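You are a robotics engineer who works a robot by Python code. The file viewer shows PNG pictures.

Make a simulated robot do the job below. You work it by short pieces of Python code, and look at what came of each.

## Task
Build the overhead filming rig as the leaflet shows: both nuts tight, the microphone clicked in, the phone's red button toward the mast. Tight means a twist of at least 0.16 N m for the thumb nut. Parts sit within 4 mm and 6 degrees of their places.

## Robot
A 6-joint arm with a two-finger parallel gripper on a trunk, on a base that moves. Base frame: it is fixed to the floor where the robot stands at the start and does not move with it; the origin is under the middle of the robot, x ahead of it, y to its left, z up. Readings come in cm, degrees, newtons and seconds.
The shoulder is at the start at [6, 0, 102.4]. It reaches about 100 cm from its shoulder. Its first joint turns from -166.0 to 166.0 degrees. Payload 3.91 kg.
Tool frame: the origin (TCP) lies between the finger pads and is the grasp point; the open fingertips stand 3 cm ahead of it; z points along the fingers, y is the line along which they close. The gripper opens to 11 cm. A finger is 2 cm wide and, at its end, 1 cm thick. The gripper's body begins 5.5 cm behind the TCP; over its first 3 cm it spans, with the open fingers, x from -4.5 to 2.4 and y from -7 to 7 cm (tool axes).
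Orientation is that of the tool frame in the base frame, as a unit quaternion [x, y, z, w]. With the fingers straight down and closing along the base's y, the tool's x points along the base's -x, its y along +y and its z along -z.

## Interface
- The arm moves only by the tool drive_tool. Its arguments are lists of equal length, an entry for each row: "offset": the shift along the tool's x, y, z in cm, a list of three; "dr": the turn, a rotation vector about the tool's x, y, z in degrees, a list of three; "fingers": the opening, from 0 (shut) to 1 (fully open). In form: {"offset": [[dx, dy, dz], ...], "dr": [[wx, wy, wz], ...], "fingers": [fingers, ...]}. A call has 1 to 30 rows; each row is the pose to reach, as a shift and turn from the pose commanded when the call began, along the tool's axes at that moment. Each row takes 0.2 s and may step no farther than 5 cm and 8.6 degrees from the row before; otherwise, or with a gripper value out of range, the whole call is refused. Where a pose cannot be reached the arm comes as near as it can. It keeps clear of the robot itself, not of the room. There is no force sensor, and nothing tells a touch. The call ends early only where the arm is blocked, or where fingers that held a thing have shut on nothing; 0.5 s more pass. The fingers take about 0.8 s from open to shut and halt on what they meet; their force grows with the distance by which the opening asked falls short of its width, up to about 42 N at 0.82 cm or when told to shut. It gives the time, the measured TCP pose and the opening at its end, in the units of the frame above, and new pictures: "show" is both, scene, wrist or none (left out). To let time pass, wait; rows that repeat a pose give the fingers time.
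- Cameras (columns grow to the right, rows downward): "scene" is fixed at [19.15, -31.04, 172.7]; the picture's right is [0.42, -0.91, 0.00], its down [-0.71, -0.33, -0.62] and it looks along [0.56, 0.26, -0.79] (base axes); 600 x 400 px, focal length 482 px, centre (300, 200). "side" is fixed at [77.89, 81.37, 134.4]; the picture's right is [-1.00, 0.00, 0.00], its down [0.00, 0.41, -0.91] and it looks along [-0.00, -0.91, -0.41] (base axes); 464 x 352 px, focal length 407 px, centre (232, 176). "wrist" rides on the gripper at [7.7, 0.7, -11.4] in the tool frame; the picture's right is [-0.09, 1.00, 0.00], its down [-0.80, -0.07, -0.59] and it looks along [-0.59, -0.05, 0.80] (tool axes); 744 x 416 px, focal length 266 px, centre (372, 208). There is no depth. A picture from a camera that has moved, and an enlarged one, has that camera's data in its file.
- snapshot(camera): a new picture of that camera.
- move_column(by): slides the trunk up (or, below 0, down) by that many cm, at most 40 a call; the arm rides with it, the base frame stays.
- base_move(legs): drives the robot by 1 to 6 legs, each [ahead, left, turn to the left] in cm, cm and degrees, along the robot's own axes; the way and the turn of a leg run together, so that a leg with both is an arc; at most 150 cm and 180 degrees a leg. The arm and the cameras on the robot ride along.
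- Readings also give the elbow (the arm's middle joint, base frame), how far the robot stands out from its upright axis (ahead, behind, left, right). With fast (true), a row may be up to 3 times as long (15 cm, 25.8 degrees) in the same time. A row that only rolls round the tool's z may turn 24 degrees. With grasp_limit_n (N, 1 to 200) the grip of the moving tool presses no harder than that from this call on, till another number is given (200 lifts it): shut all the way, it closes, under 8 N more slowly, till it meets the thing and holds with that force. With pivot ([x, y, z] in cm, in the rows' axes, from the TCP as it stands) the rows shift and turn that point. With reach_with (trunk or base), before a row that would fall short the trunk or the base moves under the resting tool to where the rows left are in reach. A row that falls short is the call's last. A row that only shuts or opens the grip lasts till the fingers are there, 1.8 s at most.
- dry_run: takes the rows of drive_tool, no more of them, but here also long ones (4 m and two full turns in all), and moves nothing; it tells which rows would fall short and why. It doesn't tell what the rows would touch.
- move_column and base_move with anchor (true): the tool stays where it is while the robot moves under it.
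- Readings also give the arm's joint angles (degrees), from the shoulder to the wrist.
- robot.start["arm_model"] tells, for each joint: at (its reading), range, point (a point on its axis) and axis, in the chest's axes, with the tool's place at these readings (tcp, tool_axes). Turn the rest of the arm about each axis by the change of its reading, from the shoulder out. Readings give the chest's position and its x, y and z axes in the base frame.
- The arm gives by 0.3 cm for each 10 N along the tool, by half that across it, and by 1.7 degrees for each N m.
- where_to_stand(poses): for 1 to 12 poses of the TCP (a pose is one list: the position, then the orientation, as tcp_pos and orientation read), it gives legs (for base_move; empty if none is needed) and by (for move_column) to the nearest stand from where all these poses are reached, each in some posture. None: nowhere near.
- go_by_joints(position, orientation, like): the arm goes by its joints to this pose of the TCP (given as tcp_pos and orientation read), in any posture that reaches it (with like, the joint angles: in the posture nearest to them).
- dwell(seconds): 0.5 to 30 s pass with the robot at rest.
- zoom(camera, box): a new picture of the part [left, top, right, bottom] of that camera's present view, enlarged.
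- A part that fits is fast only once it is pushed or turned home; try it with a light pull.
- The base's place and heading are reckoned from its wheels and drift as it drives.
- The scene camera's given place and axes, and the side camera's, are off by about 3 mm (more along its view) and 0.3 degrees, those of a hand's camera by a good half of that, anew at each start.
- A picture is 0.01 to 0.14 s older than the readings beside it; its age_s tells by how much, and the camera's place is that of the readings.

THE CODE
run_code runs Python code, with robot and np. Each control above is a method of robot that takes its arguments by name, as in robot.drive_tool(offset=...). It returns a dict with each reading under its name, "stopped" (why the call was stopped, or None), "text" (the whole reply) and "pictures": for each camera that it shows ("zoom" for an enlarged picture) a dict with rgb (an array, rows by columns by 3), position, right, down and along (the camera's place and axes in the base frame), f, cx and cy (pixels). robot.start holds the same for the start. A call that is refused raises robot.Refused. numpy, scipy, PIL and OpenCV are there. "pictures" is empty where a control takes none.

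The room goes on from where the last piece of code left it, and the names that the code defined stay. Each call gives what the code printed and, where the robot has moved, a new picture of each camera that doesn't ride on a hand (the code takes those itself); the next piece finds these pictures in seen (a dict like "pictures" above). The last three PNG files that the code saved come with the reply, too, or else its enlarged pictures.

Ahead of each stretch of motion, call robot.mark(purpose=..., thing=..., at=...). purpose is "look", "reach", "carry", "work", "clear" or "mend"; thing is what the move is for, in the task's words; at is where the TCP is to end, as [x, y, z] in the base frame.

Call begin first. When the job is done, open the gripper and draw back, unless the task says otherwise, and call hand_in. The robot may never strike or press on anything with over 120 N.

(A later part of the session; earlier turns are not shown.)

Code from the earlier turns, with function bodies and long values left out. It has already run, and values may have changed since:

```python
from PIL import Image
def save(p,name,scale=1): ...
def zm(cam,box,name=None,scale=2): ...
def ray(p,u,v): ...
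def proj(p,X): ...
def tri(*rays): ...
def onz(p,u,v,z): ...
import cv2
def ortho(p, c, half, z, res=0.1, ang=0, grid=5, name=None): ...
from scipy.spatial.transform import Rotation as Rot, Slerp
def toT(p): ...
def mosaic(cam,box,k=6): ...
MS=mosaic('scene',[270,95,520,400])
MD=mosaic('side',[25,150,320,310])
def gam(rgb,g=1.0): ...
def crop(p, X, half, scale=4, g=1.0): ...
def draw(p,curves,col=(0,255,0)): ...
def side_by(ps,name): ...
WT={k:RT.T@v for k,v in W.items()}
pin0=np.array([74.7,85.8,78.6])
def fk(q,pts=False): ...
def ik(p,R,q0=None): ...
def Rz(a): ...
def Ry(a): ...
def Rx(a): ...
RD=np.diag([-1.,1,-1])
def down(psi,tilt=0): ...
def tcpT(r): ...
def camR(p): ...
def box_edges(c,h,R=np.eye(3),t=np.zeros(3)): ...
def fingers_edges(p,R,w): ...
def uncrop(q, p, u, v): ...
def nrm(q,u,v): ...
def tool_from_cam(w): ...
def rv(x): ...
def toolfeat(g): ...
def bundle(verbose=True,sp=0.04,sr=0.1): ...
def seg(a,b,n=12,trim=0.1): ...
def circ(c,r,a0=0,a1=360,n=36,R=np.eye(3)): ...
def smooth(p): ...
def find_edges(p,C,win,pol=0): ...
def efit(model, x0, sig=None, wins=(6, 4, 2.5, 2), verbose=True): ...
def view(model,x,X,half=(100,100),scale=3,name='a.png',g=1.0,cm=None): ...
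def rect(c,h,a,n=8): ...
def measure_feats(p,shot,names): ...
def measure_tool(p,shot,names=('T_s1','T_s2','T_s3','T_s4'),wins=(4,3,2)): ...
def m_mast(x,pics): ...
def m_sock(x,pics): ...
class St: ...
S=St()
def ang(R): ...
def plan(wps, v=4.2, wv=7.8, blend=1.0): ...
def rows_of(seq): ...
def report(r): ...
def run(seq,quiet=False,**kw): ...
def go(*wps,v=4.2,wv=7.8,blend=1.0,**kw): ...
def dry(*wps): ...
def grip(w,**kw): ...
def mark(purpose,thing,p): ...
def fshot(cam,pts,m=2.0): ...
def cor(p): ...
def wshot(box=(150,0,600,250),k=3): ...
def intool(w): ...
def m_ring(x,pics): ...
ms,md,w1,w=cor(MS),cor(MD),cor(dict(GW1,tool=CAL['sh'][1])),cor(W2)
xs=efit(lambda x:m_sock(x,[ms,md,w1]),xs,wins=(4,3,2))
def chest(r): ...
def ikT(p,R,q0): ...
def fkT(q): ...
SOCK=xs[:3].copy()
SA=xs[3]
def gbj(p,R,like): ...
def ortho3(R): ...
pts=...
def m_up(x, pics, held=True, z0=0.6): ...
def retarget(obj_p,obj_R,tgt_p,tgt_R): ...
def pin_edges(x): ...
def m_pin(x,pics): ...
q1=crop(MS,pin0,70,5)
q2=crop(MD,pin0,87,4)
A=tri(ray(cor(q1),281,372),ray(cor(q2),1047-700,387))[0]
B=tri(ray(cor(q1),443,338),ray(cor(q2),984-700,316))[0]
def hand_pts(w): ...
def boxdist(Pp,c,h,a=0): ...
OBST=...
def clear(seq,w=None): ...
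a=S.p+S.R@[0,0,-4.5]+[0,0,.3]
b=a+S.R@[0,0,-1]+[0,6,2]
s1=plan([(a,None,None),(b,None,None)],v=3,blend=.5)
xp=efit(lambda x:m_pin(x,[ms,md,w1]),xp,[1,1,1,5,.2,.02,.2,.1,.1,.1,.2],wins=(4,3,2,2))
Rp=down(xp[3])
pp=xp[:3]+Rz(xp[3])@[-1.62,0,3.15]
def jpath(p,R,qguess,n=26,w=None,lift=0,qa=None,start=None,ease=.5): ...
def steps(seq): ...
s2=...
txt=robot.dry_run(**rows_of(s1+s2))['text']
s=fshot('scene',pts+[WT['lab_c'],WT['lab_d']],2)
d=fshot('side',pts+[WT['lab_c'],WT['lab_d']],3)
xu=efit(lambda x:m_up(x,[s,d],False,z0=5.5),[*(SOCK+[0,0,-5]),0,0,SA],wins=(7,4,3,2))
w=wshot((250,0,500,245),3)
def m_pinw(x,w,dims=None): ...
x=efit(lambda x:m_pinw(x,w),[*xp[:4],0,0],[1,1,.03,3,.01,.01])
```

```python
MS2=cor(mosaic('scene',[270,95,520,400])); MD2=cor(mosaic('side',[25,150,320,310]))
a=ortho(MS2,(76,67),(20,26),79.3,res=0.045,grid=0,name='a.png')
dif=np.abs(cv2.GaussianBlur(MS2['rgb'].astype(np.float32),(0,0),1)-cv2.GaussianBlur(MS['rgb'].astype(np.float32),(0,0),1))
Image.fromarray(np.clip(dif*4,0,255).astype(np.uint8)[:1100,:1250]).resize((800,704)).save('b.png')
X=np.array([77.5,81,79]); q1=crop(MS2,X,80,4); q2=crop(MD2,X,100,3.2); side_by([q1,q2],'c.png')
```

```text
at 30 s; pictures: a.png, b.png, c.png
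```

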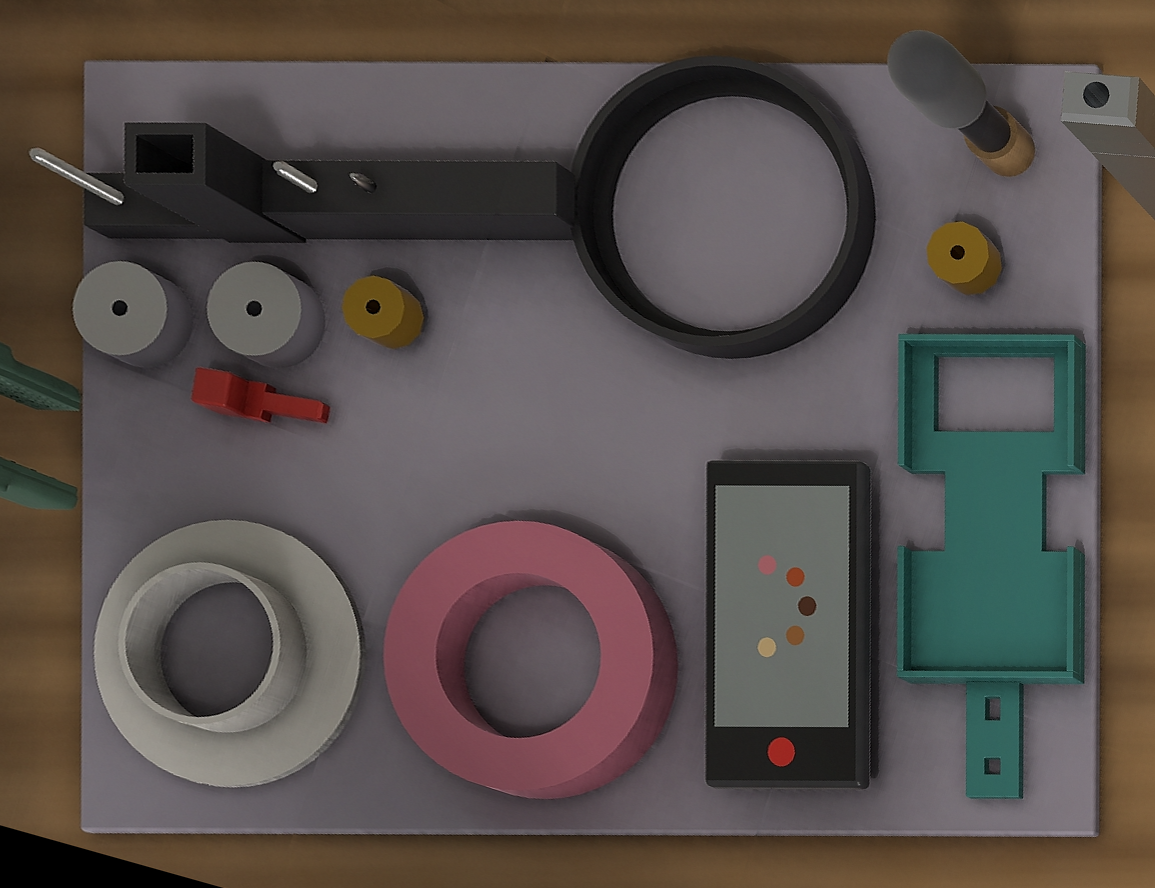

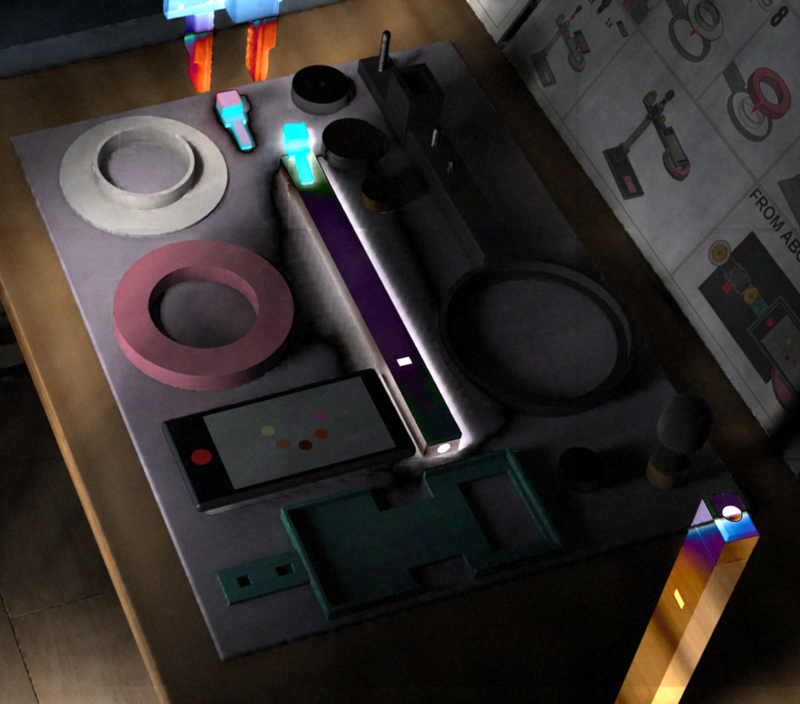

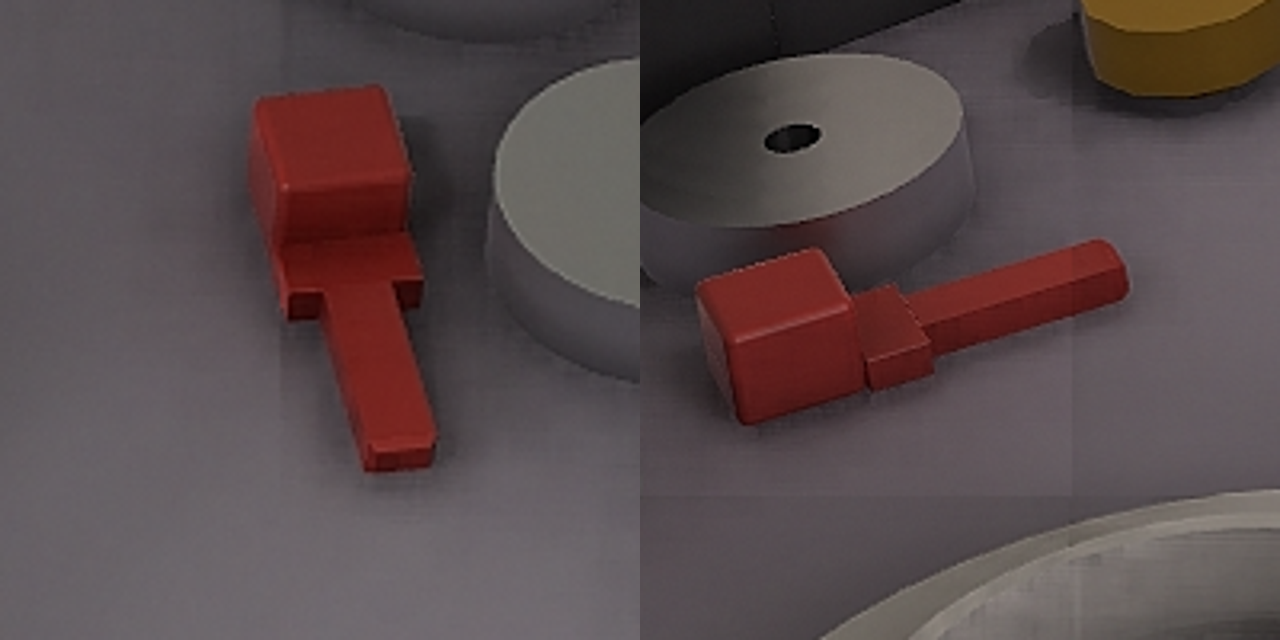

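```python
A=tri(ray(q1,287,294),ray(q2,930-640,344))[0]; B=tri(ray(q1,423,279),ray(q2,894-640,284))[0]; print(A,B)
yaw=np.degrees(np.arctan2(*(B-A)[[1,0]]))-90
xp=efit(lambda x:m_pin(x,[MS2,MD2]),[*((A+B)/2-[0,0,.5]),yaw,*xp[4:]],[1,1,1,5]+[.01]*7,wins=(4,3,2,2))
x=efit(lambda x:m_pinw(x,w),[*xp[:4],0,0],[1,1,.03,3,.01,.01]); print(x[:4]-xp[:4])
def m_disc(x,pics): return [(p,c) for p in pics for c in (circ(x[:3],x[3]),circ(x[:3],x[4],n=16))]
xw2=efit(lambda x:m_disc(x,[MS2,MD2]),[*WT['w2'],2.1,.34])
loc=Rz(xp[3]).T@(xw2[:3]-xp[:3]); print('w2 in pin frame',loc)
for g in (1.6,1.8,2.0,2.2):
    print(g,'finger outer face limit',loc[1]-np.sqrt(max(0,xw2[3]**2-(loc[0]+g-1)**2)))
save(draw(w,[c for _,c in m_pinw(np.r_[xp[:4],0,0],w)]),'a.png',1)
```

```text
[77.27 81.51 79.03] [78.85 81.26 79.04]
fit [78.074, 81.368, 78.559, -99.304, 1.587, 0.799, 2.616, 0.799, 0.41, 0.485, 1.383] sd [0.011, 0.014, 0.013, 0.357, 0.018, 0.018, 0.017, 0.012, 0.009, 0.013, 0.019] med 0.18 used 130 / 135
fit [77.847, 81.725, 78.559, -93.816, -0.0, 0.0] sd [0.023, 0.063, 0.06, 1.086, 0.02, 0.02] med 0.14 used 29 / 58
[-0.23  0.36  0.    5.49]
fit [81.889, 81.141, 79.751, 2.102, 0.336] sd [0.011, 0.009, 0.009, 0.007, 0.01] med 0.01 used 104 / 104
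w2 in pin frame [-0.39  3.8   1.19]
1.6 finger outer face limit 1.710170222544014
1.8 finger outer face limit 1.7398547844744368
2.0 finger outer face limit 1.7897602867544111
2.2 finger outer face limit 1.861446680160396
at 30 s; pictures: a.png
```

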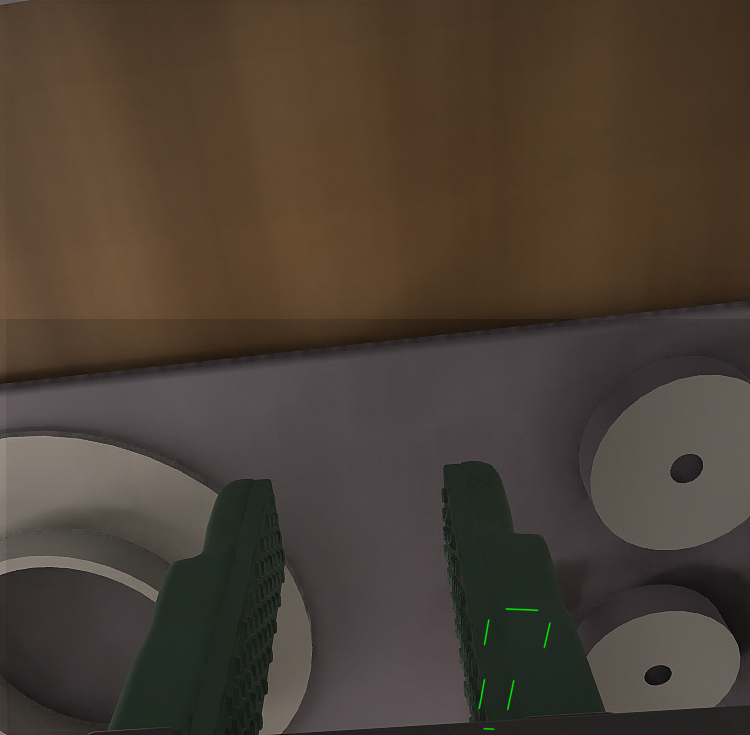

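```python
Rp=down(xp[3]); PL=lambda v:xp[:3]+Rz(xp[3])@np.array(v,float)
bias=np.array([-.15,.08,.08])
mark('reach','pin',PL([-2.2,0,3.15]))
go((PL([-2.75,0,5.0])-bias,Rp,2.1),v=2.5,blend=.7)
w=wshot((290,80,460,240),4); w['ws']=2
def m_pinw(x,w):
    c=np.array(x[:3]);R=rv([x[4],x[5],0])@Rz(x[3]);E=pin_edges(xp)
    return [(w,seg(c+R@E[k][0],c+R@E[k][1],10,.25)) for k in 'sl sr hl hb tip'.split()]+[(w,seg(c+R@[-2.4,-.77,1.34],c+R@[-.8,-.77,1.34],8,.25))]
x=efit(lambda x:m_pinw(x,w),[*xp[:4],0,0],[1,1,.03,3,.01,.01]); print(x[:4]-xp[:4],'pin in tool',S.R.T@(x[:3]-S.p))
save(draw(w,[c for _,c in m_pinw(x,w)]),'a.png',1.3)
s=fshot('scene',[PL([-2,0,1])],4); d=fshot('side',[PL([-2,0,1])],4)
E=fingers_edges(S.p+bias,S.R,S.r['width'])
view([(p,e) for p in (s,d) for e in E],None,PL([-2,0,1]),cm=(3.8,3.5),name='b.png',g=.7)
```

```text
t 31.1 tcp [78.63 84.02 83.52] err [-0.04  0.02  0.04] rot err [-0.36  0.3   0.16] w 2.23 j [-39.1, 60.7, 0.0, 62.1, 0.0, 57.5, 138.2] 
cam-tool err [-0.02, 0.17, 0.02] rot [-0.26  0.24  0.12]
fit [78.067, 81.026, 78.123, -100.642, 0.0, 0.0] sd [0.015, 0.054, 0.078, 0.3, 0.02, 0.02] med 0.14 used 58 / 58
[-0.01 -0.34 -0.44 -1.34] pin in tool [-3.03 -0.11  5.36]
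at 31 s; pictures: scene, side, a.png, b.png
```

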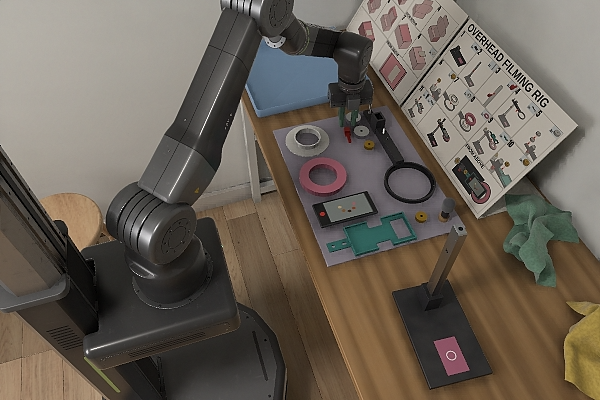

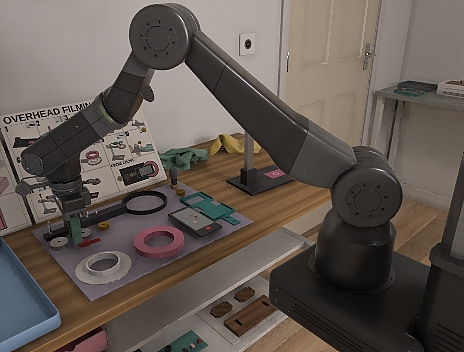

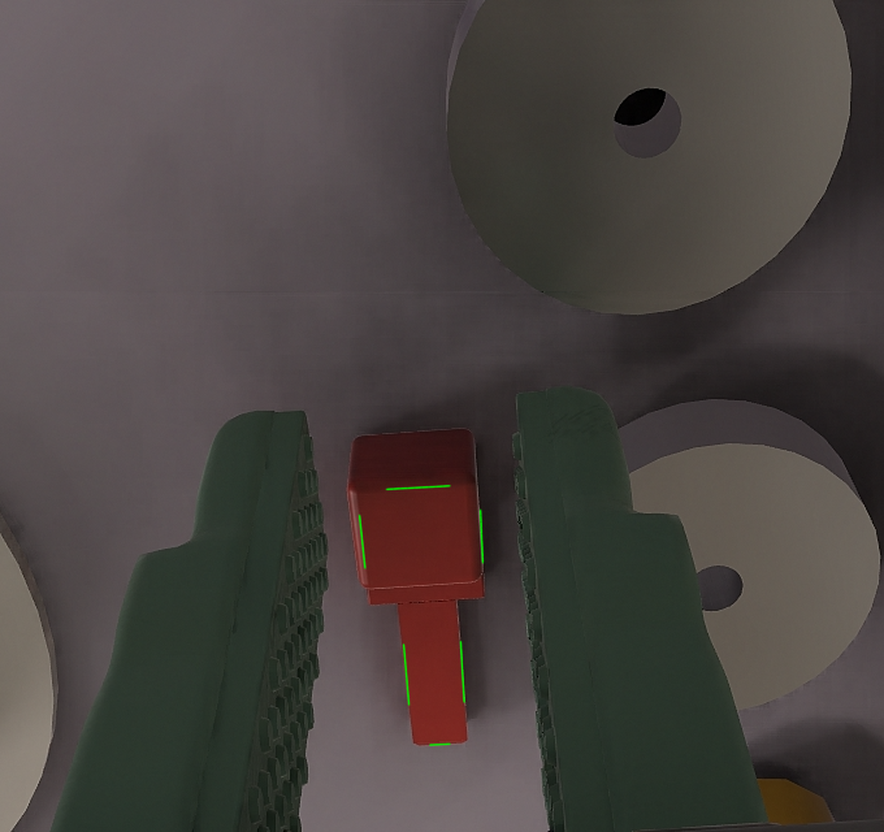

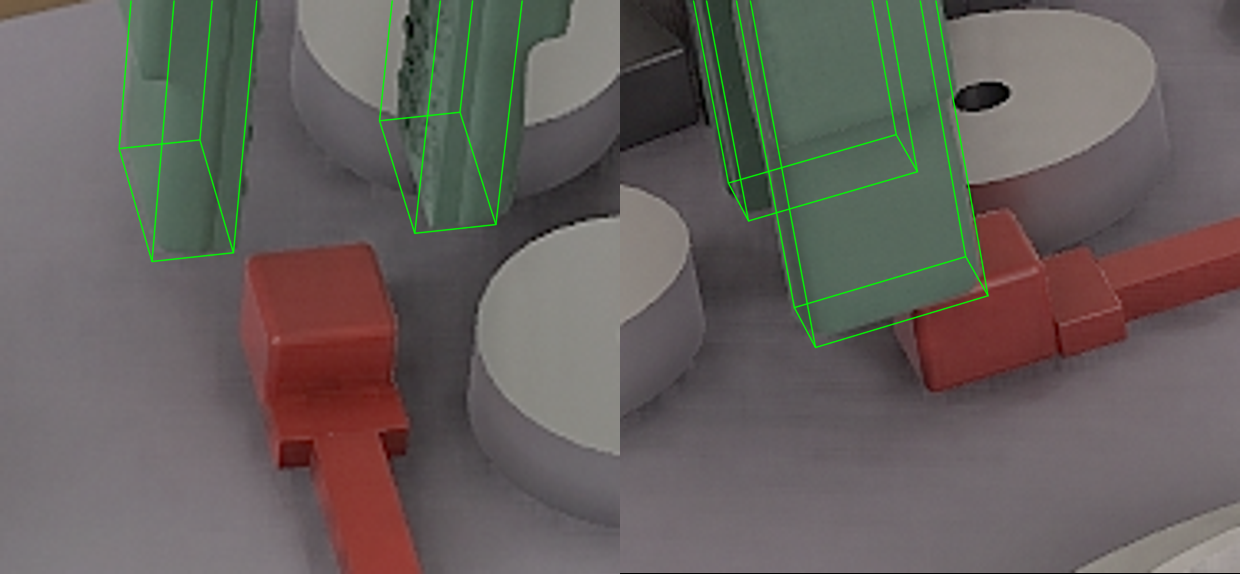

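```python
xw1=efit(lambda x:m_disc(x,[MS2,md]),[*WT['w1'],2.1,.34])
x=efit(lambda x:[(w,circ(xw1[:3]+x,2.1,n=60)),(w,circ(xw1[:3]+x,.34,n=20)),(w,circ(xw2[:3]+x,2.1,-40,130,30))],[0,0,0],wins=(8,5,3,2))
print('seen - known',x, 'pin in tool',S.R.T@(xp[:3]+x-S.p))
y=efit(lambda y:m_pinw(np.r_[y[:2],xp[2]+x[2],y[2],0,0],w),[*(xp[:2]+x[:2]),xp[3]],wins=(3,2)); print(y-xp[[0,1,3]],S.R.T@(np.r_[y[:2],xp[2]+x[2]]-S.p))
view(m_pinw(np.r_[y[:2],xp[2]+x[2],y[2],0,0],w),None,xp[:3],cm=(2.5,3),name='a.png')
```

```text
fit [81.908, 87.152, 79.756, 2.102, 0.335] sd [0.011, 0.008, 0.009, 0.007, 0.01] med 0.02 used 104 / 104
fit [0.035, -0.078, -0.056] sd [0.006, 0.018, 0.037] med 0.25 used 88 / 110
seen - known [ 0.04 -0.08 -0.06] pin in tool [-2.77 -0.11  4.98]
fit [78.129, 81.337, -100.162] sd [0.007, 0.014, 0.283] med 0.13 used 56 / 58
[ 0.05 -0.03 -0.86] [-2.72 -0.1   4.98]
at 31 s; pictures: a.png
```

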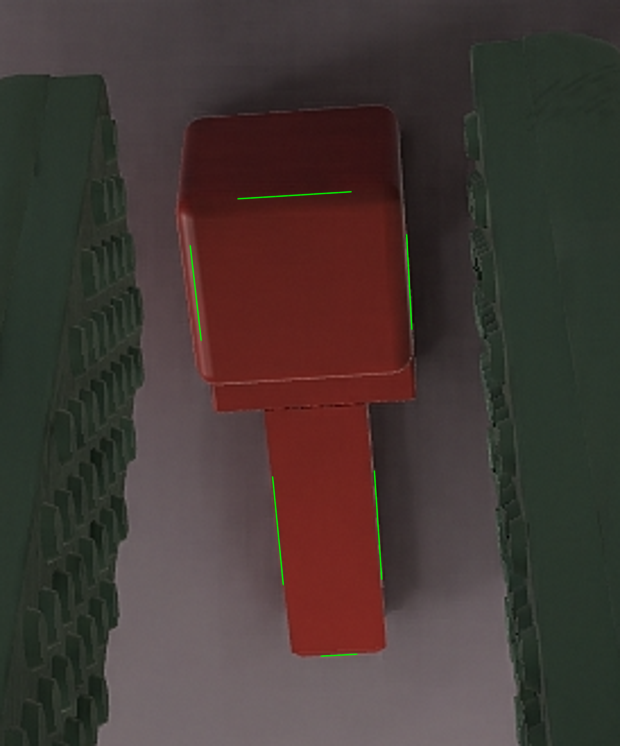

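```python
T=lambda v:S.p+S.R@np.array(v,float)
R=S.R@Rz(0.4)
mark('reach','pin',T([-.6,-.27,1.8]))
run([(T([0,-.27,.25]),R,2.1),(T([0,-.28,.7]),R,2.1),(T([-.1,-.28,1.25]),R,2.1),(T([-.4,-.28,1.7]),R,2.1),(T([-.6,-.27,1.8]),R,2.1)])
grip(0)
w=wshot((290,80,460,240),4); w['ws']=2; save(w,'a.png',1.1)
s=fshot('scene',[PL([-1,0,1])],5); d=fshot('side',[PL([-1,0,1])],5)
view(m_pin(xp,[s,d])+m_disc(xw2,[s,d]),None,PL([-0.5,0,1]),cm=(3.8,3.5),name='b.png',g=.7)
```

```text
t 32.4 tcp [78.1  83.53 81.66] err [-0.2   0.08 -0.02] rot err [0.25 0.26 0.09] w 2.23 j [-38.8, 61.6, 0.0, 63.9, 0.3, 54.4, 138.2] 
t 33.3 tcp [78.21 83.5  81.75] err [-0.1   0.05  0.07] rot err [0.1  0.21 0.09] w 1.45 j [-38.8, 61.6, 0.0, 63.8, 0.3, 54.6, 138.2] 
cam-tool err [-0.13, 0.07, 0.09] rot [0.06 0.03 0.06]
at 33 s; pictures: scene, side, a.png, b.png
```

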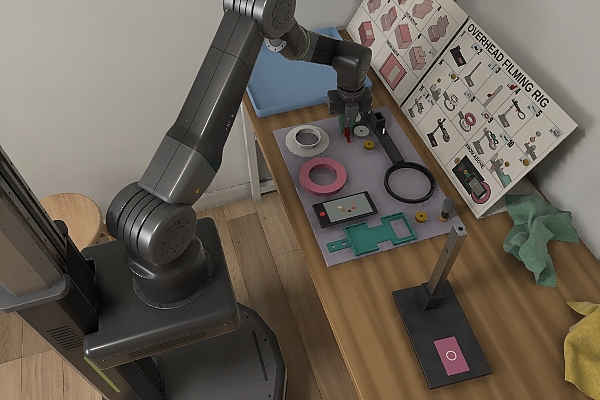

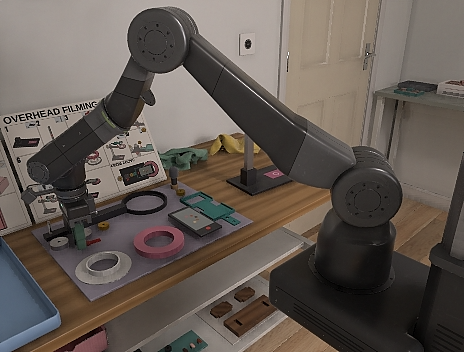

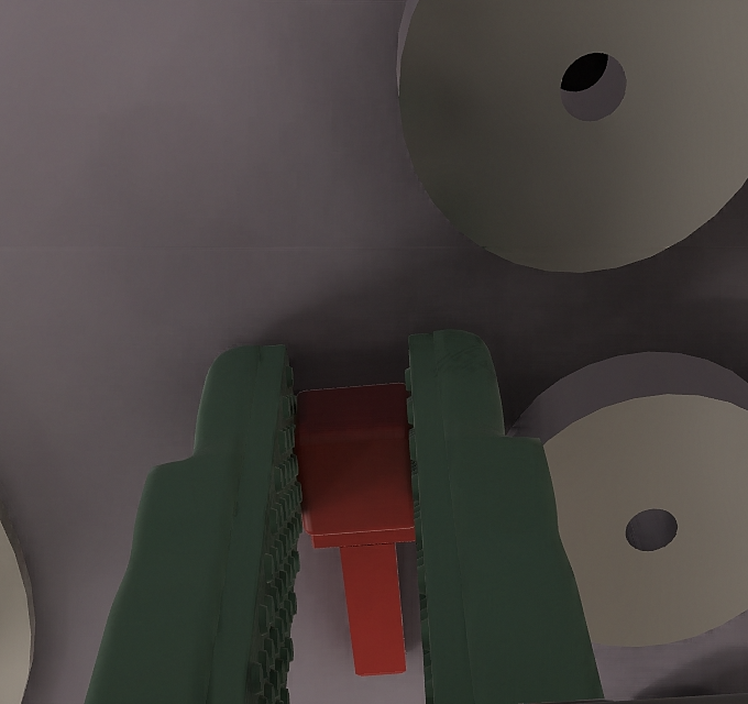

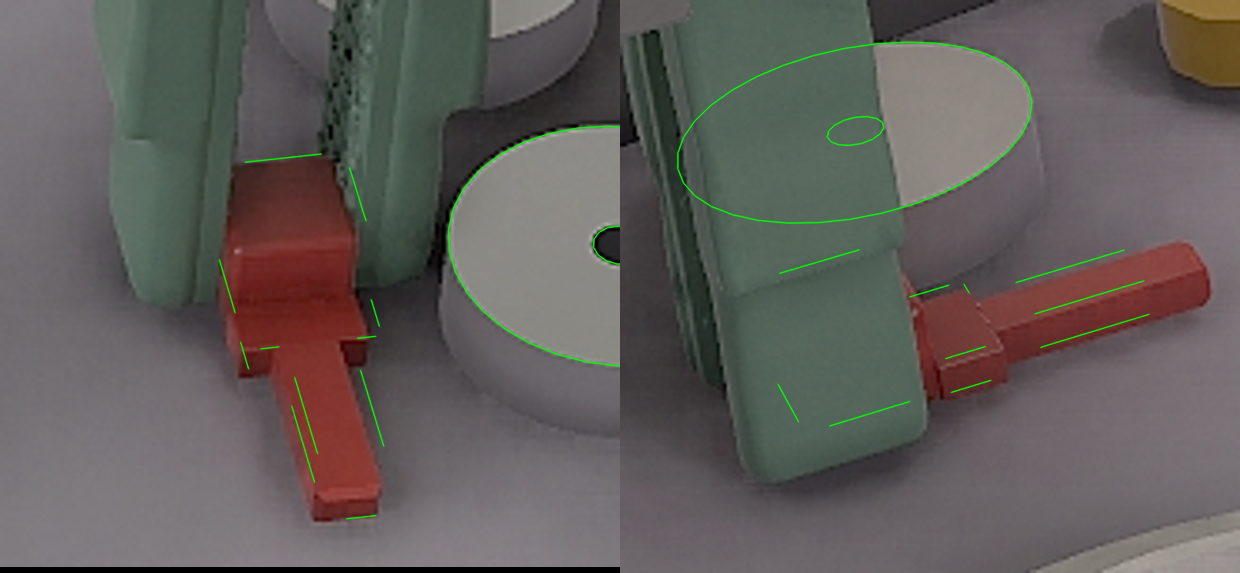

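```python
def m_pin2(x,pics,use={'scene':'sl sr srb cf1 cf2 cl crb tipb','side':'sl sr srb cl cr crb','wrist':'sl sr tip cf1 cf2'}):
    c=np.array(x[:3]);R=Rz(x[3])@Ry(x[4]);E=pin_edges(xp)
    return [(p,seg(c+R@E[k][0],c+R@E[k][1],14 if k[0]=='s' else 5,.03 if k[0]=='s' else .2)) for p in pics for k in use[p['cam']].split()]
x=efit(lambda x:m_pin2(x,[s,d]),[*PL([0,-.22,0]),xp[3]-.5,0],wins=(4,3,2,2))
pin_t=S.R.T@(x[:3]-S.p); print('pin in tool',pin_t,'tool yaw',Rot.from_matrix(S.R@RD).as_rotvec(degrees=True))
y=efit(lambda y:m_pin2(np.r_[y[:2],x[2]-.07,y[2],0],[w]),[*x[:2],x[3]],wins=(5,3,2)); pin_t=S.R.T@(np.r_[y[:2],x[2]-.07]-S.p); print(pin_t)
Wpin=w
MB=np.array([75.73,29.32,79.17]); ML=lambda v:MB+Rz(SA)@np.array(v,float)
Rq=down(SA); pq=ML([-.8-2.6-.6,0,20.3-.245])-Rq@pin_t
seq=plan([(S.p+[0,0,5],None,None),(S.p+[-4,-14,17],down(-70),None),(pq+Rq@[4,5,0],Rq,None),(pq+Rq@[2.5,0,0],Rq,None,3),(pq,Rq,None,1.5)])
clear(seq,1.6); print(len(seq),steps(seq))
mark('carry','pin',pq+Rq@[-3.2,0,0])
run(seq)
w=wshot((290,80,460,250),4); w['ws']=2
pts=[ML([0,0,5]),ML([0,0,33]),ML([-8,0,20]),ML([-9,-6,30]),ML([-9,6,30])]
s=fshot('scene',pts,3); d=fshot('side',pts,3)
xg=np.r_[S.p+S.R@pin_t,SA,0]
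USE={'side':'sl sr slb cl cr','wrist':'sl sr tip cf1 cf2'}
me=[seg(ML([-.8,sy*1.2,5]),ML([-.8,sy*1.2,21]),20,0) for sy in(1,-1)]
view(m_pin2(xg,[d],USE)+m_up(xu,[d],False),None,ML([-2.5,0,20.3]),cm=(3.5,2.5),name='a.png')
save(draw(w,[c for _,c in m_pin2(xg,[w],USE)+m_sock(xs,[w])]+me),'b.png',1.2)
save(draw(s,fingers_edges(S.p,S.R,1.55)),'c.png',1)
```

```text
fit [77.912, 81.369, 78.544, -99.305, -0.428] sd [0.015, 0.022, 0.015, 0.6, 0.61] med 0.24 used 123 / 124
pin in tool [-2.12 -0.04  3.13] tool yaw [ -0.   -0.  -99.7]
fit [77.96, 81.298, -99.637] sd [0.013, 0.013, 0.565] med 0.12 used 43 / 43
[-2.18  0.02  3.2 ]
clearance {'mast': (1.9, 19), 'table': (1.3, 0), 'mic': (18.8, 10), 'leaf': (11.9, 0), 'leaf2': (15.7, 0), 'tray': (10.1, 0)}
20 (np.float64(4.107799458697819), np.float64(7.569070112301751))
t 38.2 tcp [ 69.19  29.97 102.29] err [-0.38  0.2  -0.14] rot err [-0.19  0.17  0.14] w 1.45 j [16.5, 29.1, 0.0, 85.5, -0.1, 65.4, -12.1] 
cam-tool err [-0.24, 0.1, -0.14] rot [-0.05  0.11  0.07]
at 38 s; pictures: scene, side, a.png, b.png, c.png
```

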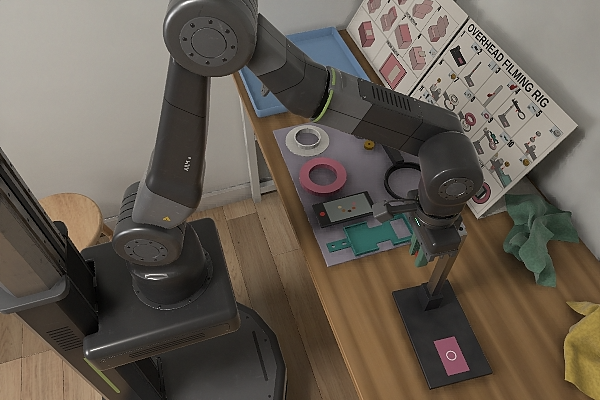

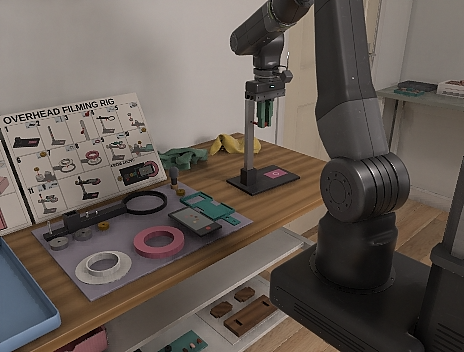

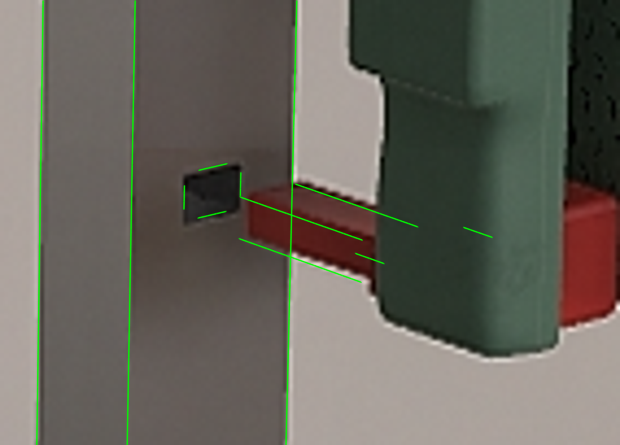

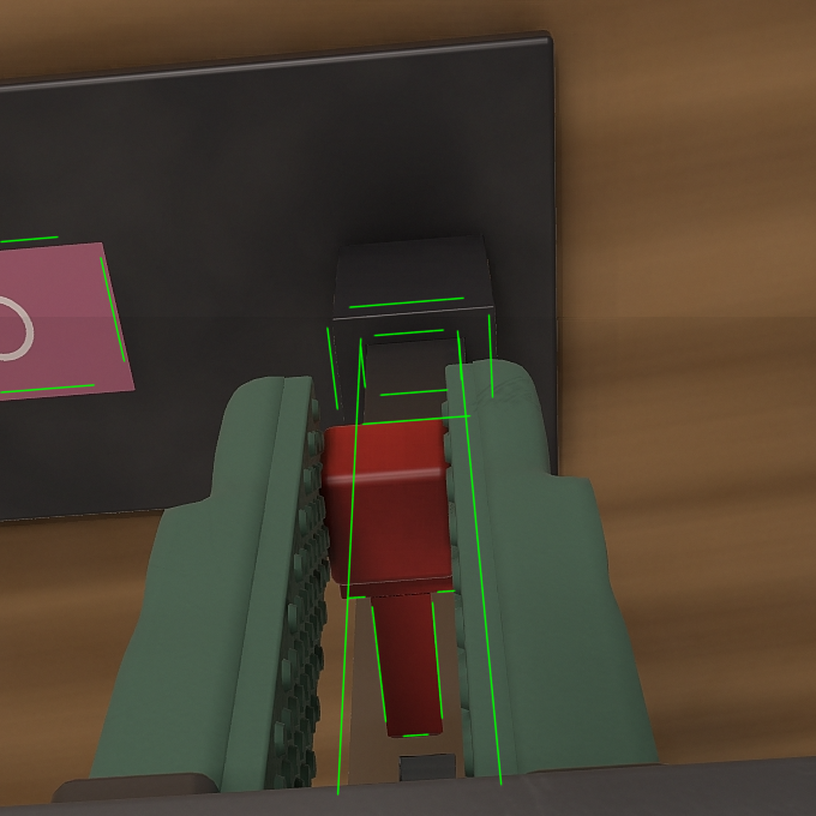

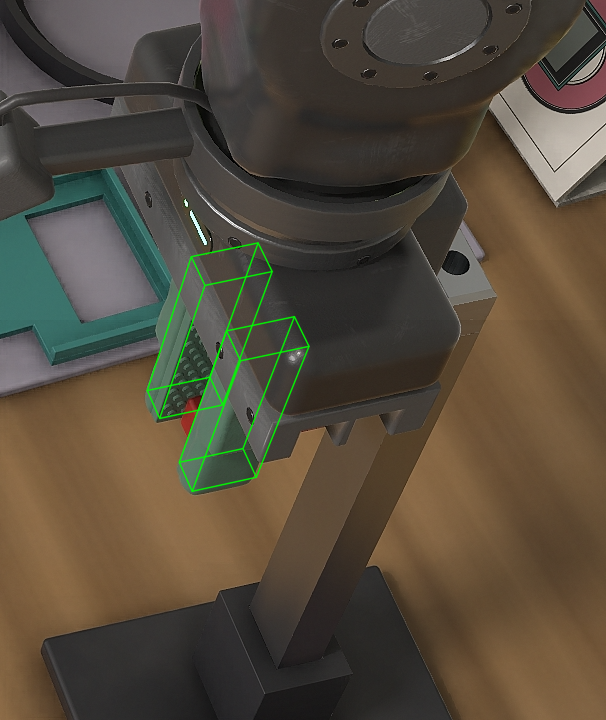

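```python
def wmove(w,dx):
    # returns function mapping true world pts to the frame in which picture w (assumed pose) sees them
    tp=w['tool'][0]; R=rv(dx[3:6]); return lambda X:(np.array(X)-tp-dx[:3])@R+tp
def m_pinfit(x,w,d):
    F=wmove(w,x[:6]); xg=x[6:11]; out=[]
    sk=m_sock(xs,[w]); st=[sk[i][1] for i in (0,1,2,5,8,9,11)]
    st+=[seg(ML([-.8,-1.2,17]),ML([-.8,-1.2,20.3]),14),seg(ML([-.8,-.42,20.02]),ML([-.8,.42,20.02]),10),seg(ML([-.8,-.42,20.05]),ML([-.8,-.42,20.35]),10),seg(ML([-.8,.42,20.05]),ML([-.8,.42,20.35]),10)]
    out+=[(w,F(c)) for c in st]+[(w,F(c)) for _,c in m_pin2(xg,[w],USE)]
    c=xg[:3];R=Rz(xg[3])@Ry(xg[4]);L=lambda a,b,n=10:seg(c+R@a,c+R@b,n,.05)
    out+=[(d,L([.3,.41,.485],[2.3,.41,.485])),(d,L([.3,.41,0],[2.3,.41,0])),(d,L([1.1,-.41,.485],[2.3,-.41,.485])),(d,L([2.6,.33,.1],[2.6,.33,.4],5)),(d,L([-2.37,-.77,.2],[-2.37,-.77,1.2],8)),(d,L([-2.37,-.6,.03],[-2.37,-.1,.03],6))]
    return out
xd=efit(lambda x:m_up(x,[d],False,z0=6),xu,[.01,.01,1,.01,.01,.01])
x0=np.r_[-.2,-.08,0,0,0,0,xg[:3]+[-.25,-.08,.05],SA,0]
x=efit(lambda x:m_pinfit(x,w,d),x0,[.5,.5,.5,.15,.15,.2,.5,.5,.5,1,1],wins=(5,3,2,2))
print('tip centre rel. hole',Rz(SA).T@(x[6:9]+Rz(x[9])@Ry(x[10])@[2.6,0,.2425]-ML([-.8,0,20.3])))
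view(lambda x:m_pinfit(x,w,d),x,ML([-2.5,0,20.3]),cm=(3,2.2),name='a.png',g=.7)
```

```text
fit [75.733, 29.325, 79.141, 0.045, 0.034, -4.352] sd [0.015, 0.015, 0.022, 0.02, 0.02, 0.02] med 0.25 used 99 / 100
fit [-0.115, -0.13, -0.069, -0.068, 0.356, 0.124, 71.55, 29.5, 99.234, -4.11, 0.047] sd [0.069, 0.026, 0.062, 0.058, 0.149, 0.201, 0.027, 0.02, 0.013, 0.465, 0.336] med 0.13 used 180 / 192
tip centre rel. hole [-0.78 -0.13  0.  ]
at 38 s; pictures: a.png
```

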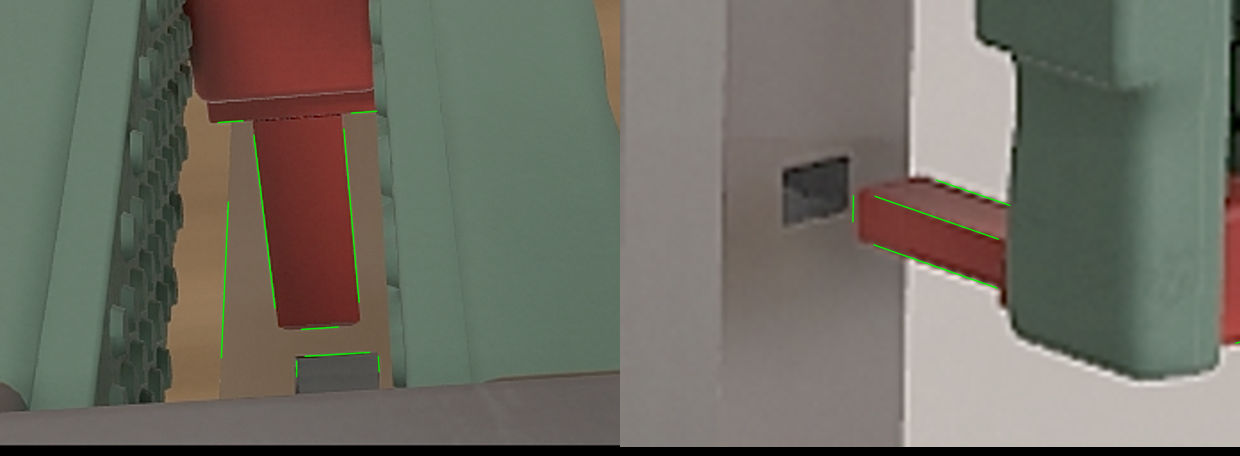

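```python
PV=lambda v:Rz(SA)@np.array(v,float)
mark('carry','pin',S.p+PV([3.4,.13,0]))
dl=PV([.65,.13,-.02])
run([(S.p+PV([.3,.13,-.02]),S.R,0),(S.p+dl,S.R,0)])
w=wshot((320,150,430,250),6); w['ws']=2
d=fshot('side',[ML([0,0,14]),ML([0,0,27]),ML([-8,0,20])],2.5)
view([(w,seg(ML([0,0,0]),ML([0,0,1]))),(d,seg(ML([0,0,0]),ML([0,0,1])))],None,ML([-1.5,0,20.3]),cm=(1.8,1.5),name='a.png',g=.7)
```

```text
t 39.2 tcp [ 70.11  29.95 102.35] err [-0.11  0.1  -0.06] rot err [0.   0.   0.14] w 1.45 j [16.3, 29.9, 0.0, 84.4, -0.1, 65.8, -11.9] 
cam-tool err [-0.2, -0.08, 0.03] rot [0.1  0.16 0.03]
at 39 s; pictures: scene, side, a.png
```

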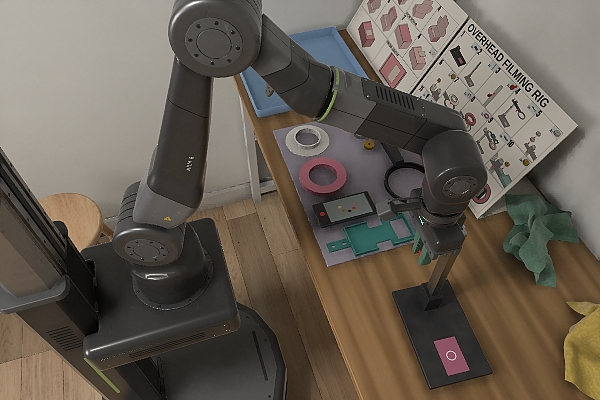

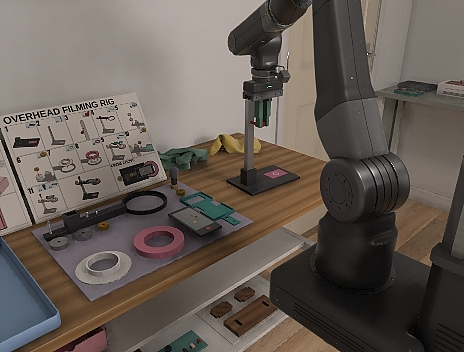

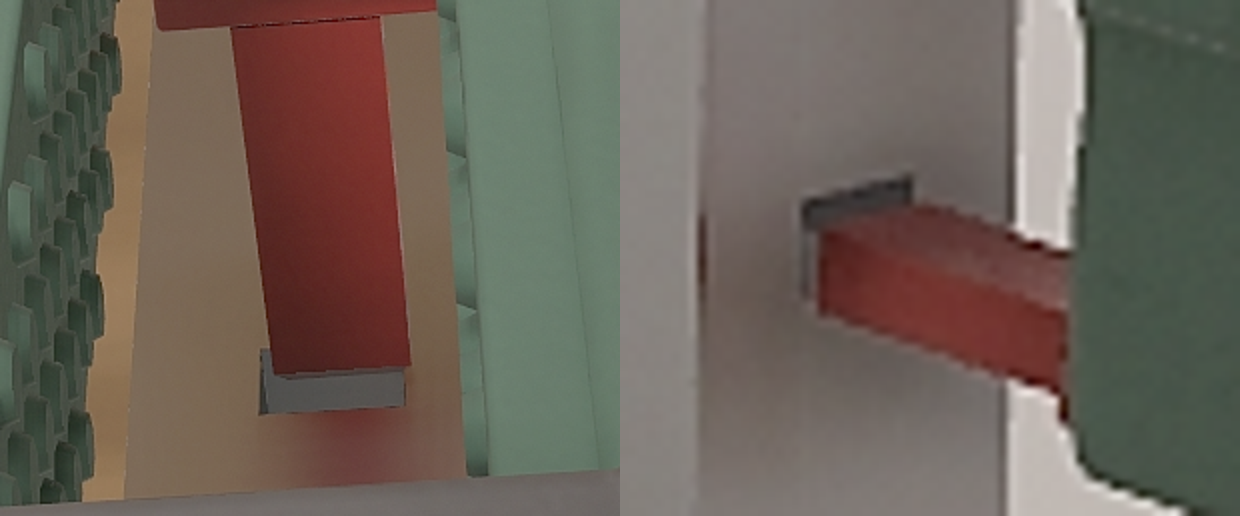

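```python
mark('work','pin',S.p+PV([2.75,-.05,.08]))
run([(S.p+PV([f,-.05,.08]),S.R,0) for f in (0.03,.15,.35,.6,.9,1.2)])
w=wshot((320,150,430,250),6); w['ws']=2
d=fshot('side',[ML([0,0,5]),ML([0,0,27]),ML([-8,0,20])],2.5)
xd=efit(lambda x:m_up(x,[d],False,z0=6),xu,[.01,.01,1,.01,1,.01])
view([(w,seg(ML([0,0,0]),ML([0,0,1])))]+m_up(xu,[d],False),None,ML([-1.0,0,20.3]),cm=(2.2,1.6),name='a.png',g=.7)
```

```text
t 40.7 tcp [ 71.3   29.78 102.49] err [-0.11  0.07  0.  ] rot err [-0.04  0.11  0.14] w 1.45 j [16.0, 31.2, 0.0, 82.2, -0.1, 66.8, -11.7] 
cam-tool err [-0.09, 0.13, -0.04] rot [-0.02  0.22  0.04]
fit [75.726, 29.317, 79.163, 0.047, 0.456, -4.352] sd [0.024, 0.024, 0.032, 0.02, 0.084, 0.02] med 0.23 used 88 / 100
at 41 s; pictures: scene, side, a.png
```

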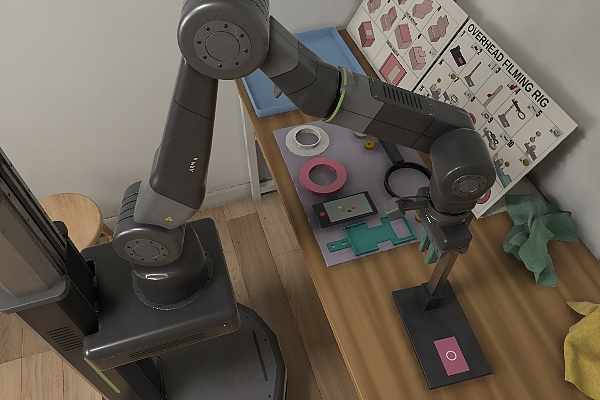

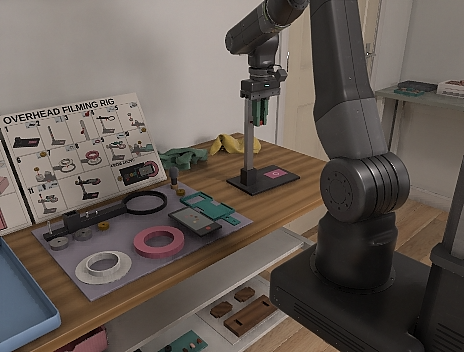

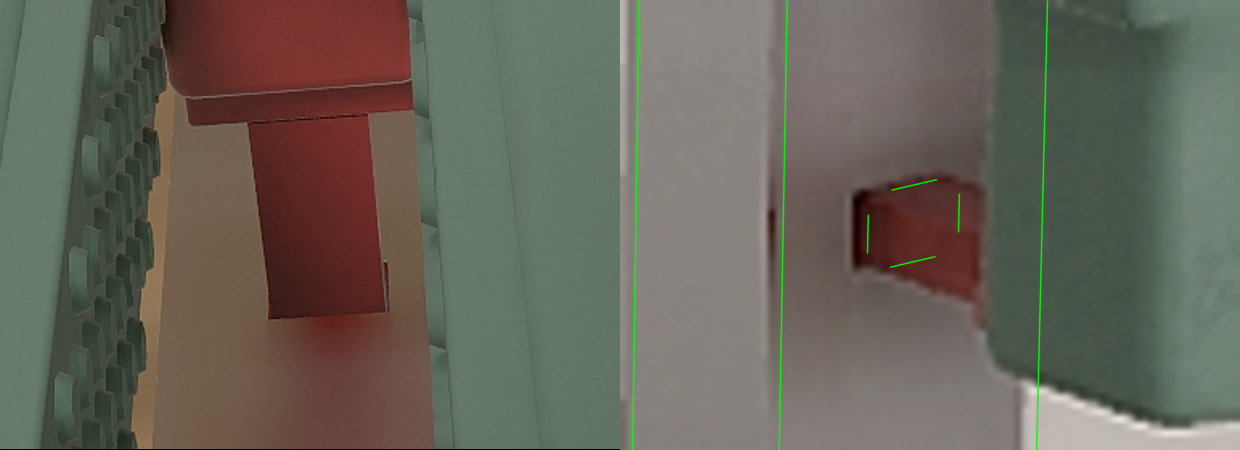

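```python
run([(S.p+PV([f,.025,-.025]),S.R,0) for f in (.3,.65,1.0,1.3,1.55,1.7)])
w=wshot((320,150,430,250),6); w['ws']=2
d=fshot('side',[ML([0,0,0]),ML([0,0,27]),ML([-8,0,20]),ML([6,4,0]),ML([-6,4,0])],2.5)
xd=efit(lambda x:m_up(x,[d],False,z0=6),xd,[.01,.01,1,.01,1,.01])
view([(w,seg(ML([0,0,0]),ML([0,0,1])))]+m_up(xu,[d],False),None,ML([-0.5,0,20.3]),cm=(2.5,1.6),name='a.png',g=.7)
efit(lambda x:m_sock(np.r_[x,xs[3:]],[d])[:4],xs[:3],[1,1,.01])
```

```text
t 42.1 tcp [ 72.92  29.78 102.37] err [-0.19  0.17 -0.09] rot err [-0.08  0.21  0.09] w 1.45 j [15.5, 33.0, 0.0, 79.4, -0.1, 67.8, -11.1] 
cam-tool err [-0.1, 0.04, -0.04] rot [ 0.04  0.14 -0.13]
fit [75.723, 29.314, 79.416, 0.047, 0.527, -4.352] sd [0.019, 0.019, 1.962, 0.02, 0.083, 0.02] med 0.23 used 74 / 100
fit [75.789, 29.313, 84.12] sd [0.061, 0.044, 0.02] med 0.19 used 26 / 32
at 42 s; pictures: scene, side, a.png
```

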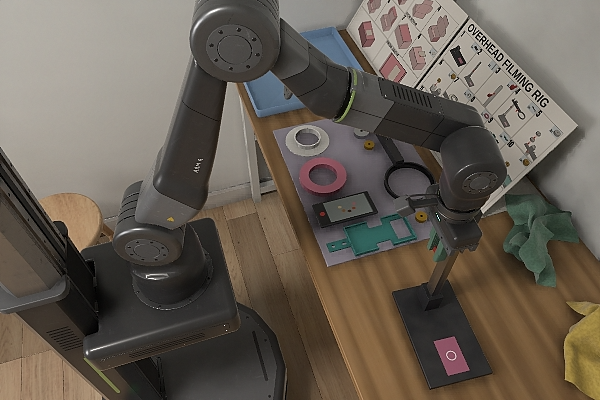

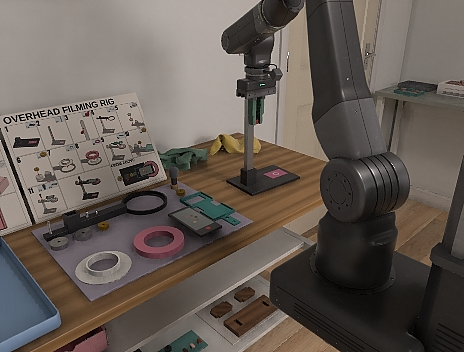

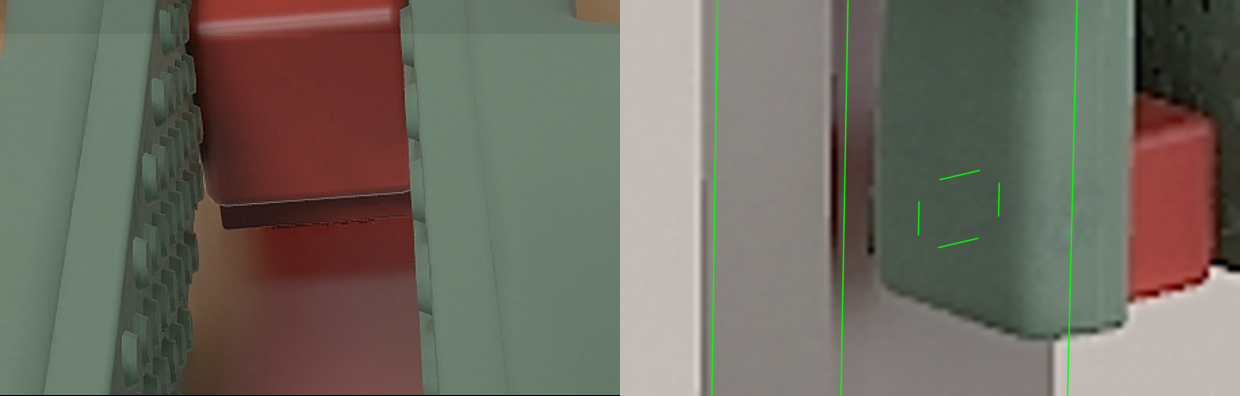

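```python
dn=cor(mosaic('side',[25,150,260,310]))
AD=dict(so=(1.33,1.73),si=(.83,1.23),sz=4.75,bz=2.2,bw=1.2,be=-14.8,ry=-21.5,ro=6.5,ri=6.1,rz=1.1,tz=1.2,te=7.1)
def arm_curves(x,D):
    c=np.array(x[:3]); R=rv([x[4],x[5],0])@Rz(x[3]); L=lambda a,b,n=12:seg(c+R@np.array(a,float),c+R@np.array(b,float),n,.1); E={}
    for nm in ('so','si'):
        h=D[nm]; K=[[sx*h[0],sy*h[1],D['sz']] for sx,sy in((1,1),(-1,1),(-1,-1),(1,-1))]
        for i in range(4): E[nm+str(i)]=L(K[i],K[(i+1)%4],8)
    for sn,s_ in (('+',1),('-',-1)):
        E['b'+sn]=L([s_*D['bw'],-2,D['bz']],[s_*D['bw'],D['be'],D['bz']],20); E['t'+sn]=L([s_*D['bw'],2,D['tz']],[s_*D['bw'],D['te'],D['tz']])
        E['bb'+sn]=L([s_*D['bw'],-2,0],[s_*D['bw'],D['be'],0],20); E['tb'+sn]=L([s_*D['bw'],2,0],[s_*D['bw'],D['te'],0])
        E['sb'+sn]=L([s_*D['so'][0],-D['so'][1],0],[s_*D['so'][0],D['so'][1],0],8)
    for i,(sx,sy) in enumerate(((1,1),(-1,1),(-1,-1),(1,-1))): E['sv'+str(i)]=L([sx*D['so'][0],sy*D['so'][1],2.3],[sx*D['so'][0],sy*D['so'][1],D['sz']],8)
    E['be']=L([-1.2,D['be'],D['bz']],[1.2,D['be'],D['bz']],6); E['te']=L([-1.2,D['te'],D['tz']],[1.2,D['te'],D['tz']],6); E['teb']=L([-1.2,D['te'],0],[1.2,D['te'],0],6)
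    E['ro']=circ(c+R@[0,D['ry'],D['rz']],D['ro'],-90,60,24,R); E['ri']=circ(c+R@[0,D['ry'],D['rz']],D['ri'],110,430,40,R)
    return E
AU={'scene':'so0 so1 so2 so3 si0 si1 si2 si3 b+ b- t- be te ro ri bb-','side':'so0 so1 so2 so3 si0 si1 si2 si3 b+ b- t+ t- te teb ro ri bb-'}
def m_arm(x,pics,D=None,use=None):
    E=arm_curves(x,D or AD); use=use or AU
    return [(p,E[k]) for p in pics for k in use[p['cam']].split()]
def unD(y): return dict(so=(y[0],y[1]),si=(y[2],y[3]),sz=y[4],bz=y[5],bw=y[6],be=y[7],ry=y[8],ro=y[9],ri=y[10],rz=y[11],tz=y[12],te=y[13])
y0=[86.78,81.57,78.56,-.3,1.33,1.73,.83,1.23,4.75,2.2,1.2,-14.8,-21.3,6.5,6.1,1.1,1.2,7.1]
mm=lambda y:m_arm(np.r_[y[:4],0,0],[MS2,dn],unD(y[4:]))
y=efit(mm,y0,[1,1,.01,2]+[.3]*14,wins=(8,6,4,3,2))
a=draw(crop(MS2,[86.8,71,80],(300,330),1.4,.7),[c for p,c in mm(y) if p is MS2]); b=draw(crop(dn,[86.8,72,80],(410,190),1.7,.7),[c for p,c in mm(y) if p is dn])
save(a,'a.png'); save(b,'b.png')
```

```text
fit [86.797, 81.615, 78.574, -0.205, 1.352, 1.731, 0.81, 1.226, 4.761, 2.144, 1.184, -14.779, -21.027, 6.504, 6.061, 1.161, 1.109, 7.203] sd [0.011, 0.01, 0.015, 0.043, 0.021, 0.017, 0.014, 0.012, 0.017, 0.018, 0.009, 0.028, 0.013, 0.012, 0.007, 0.016, 0.029, 0.023] med 0.24 used 429 / 436
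at 42 s; pictures: a.png, b.png
```

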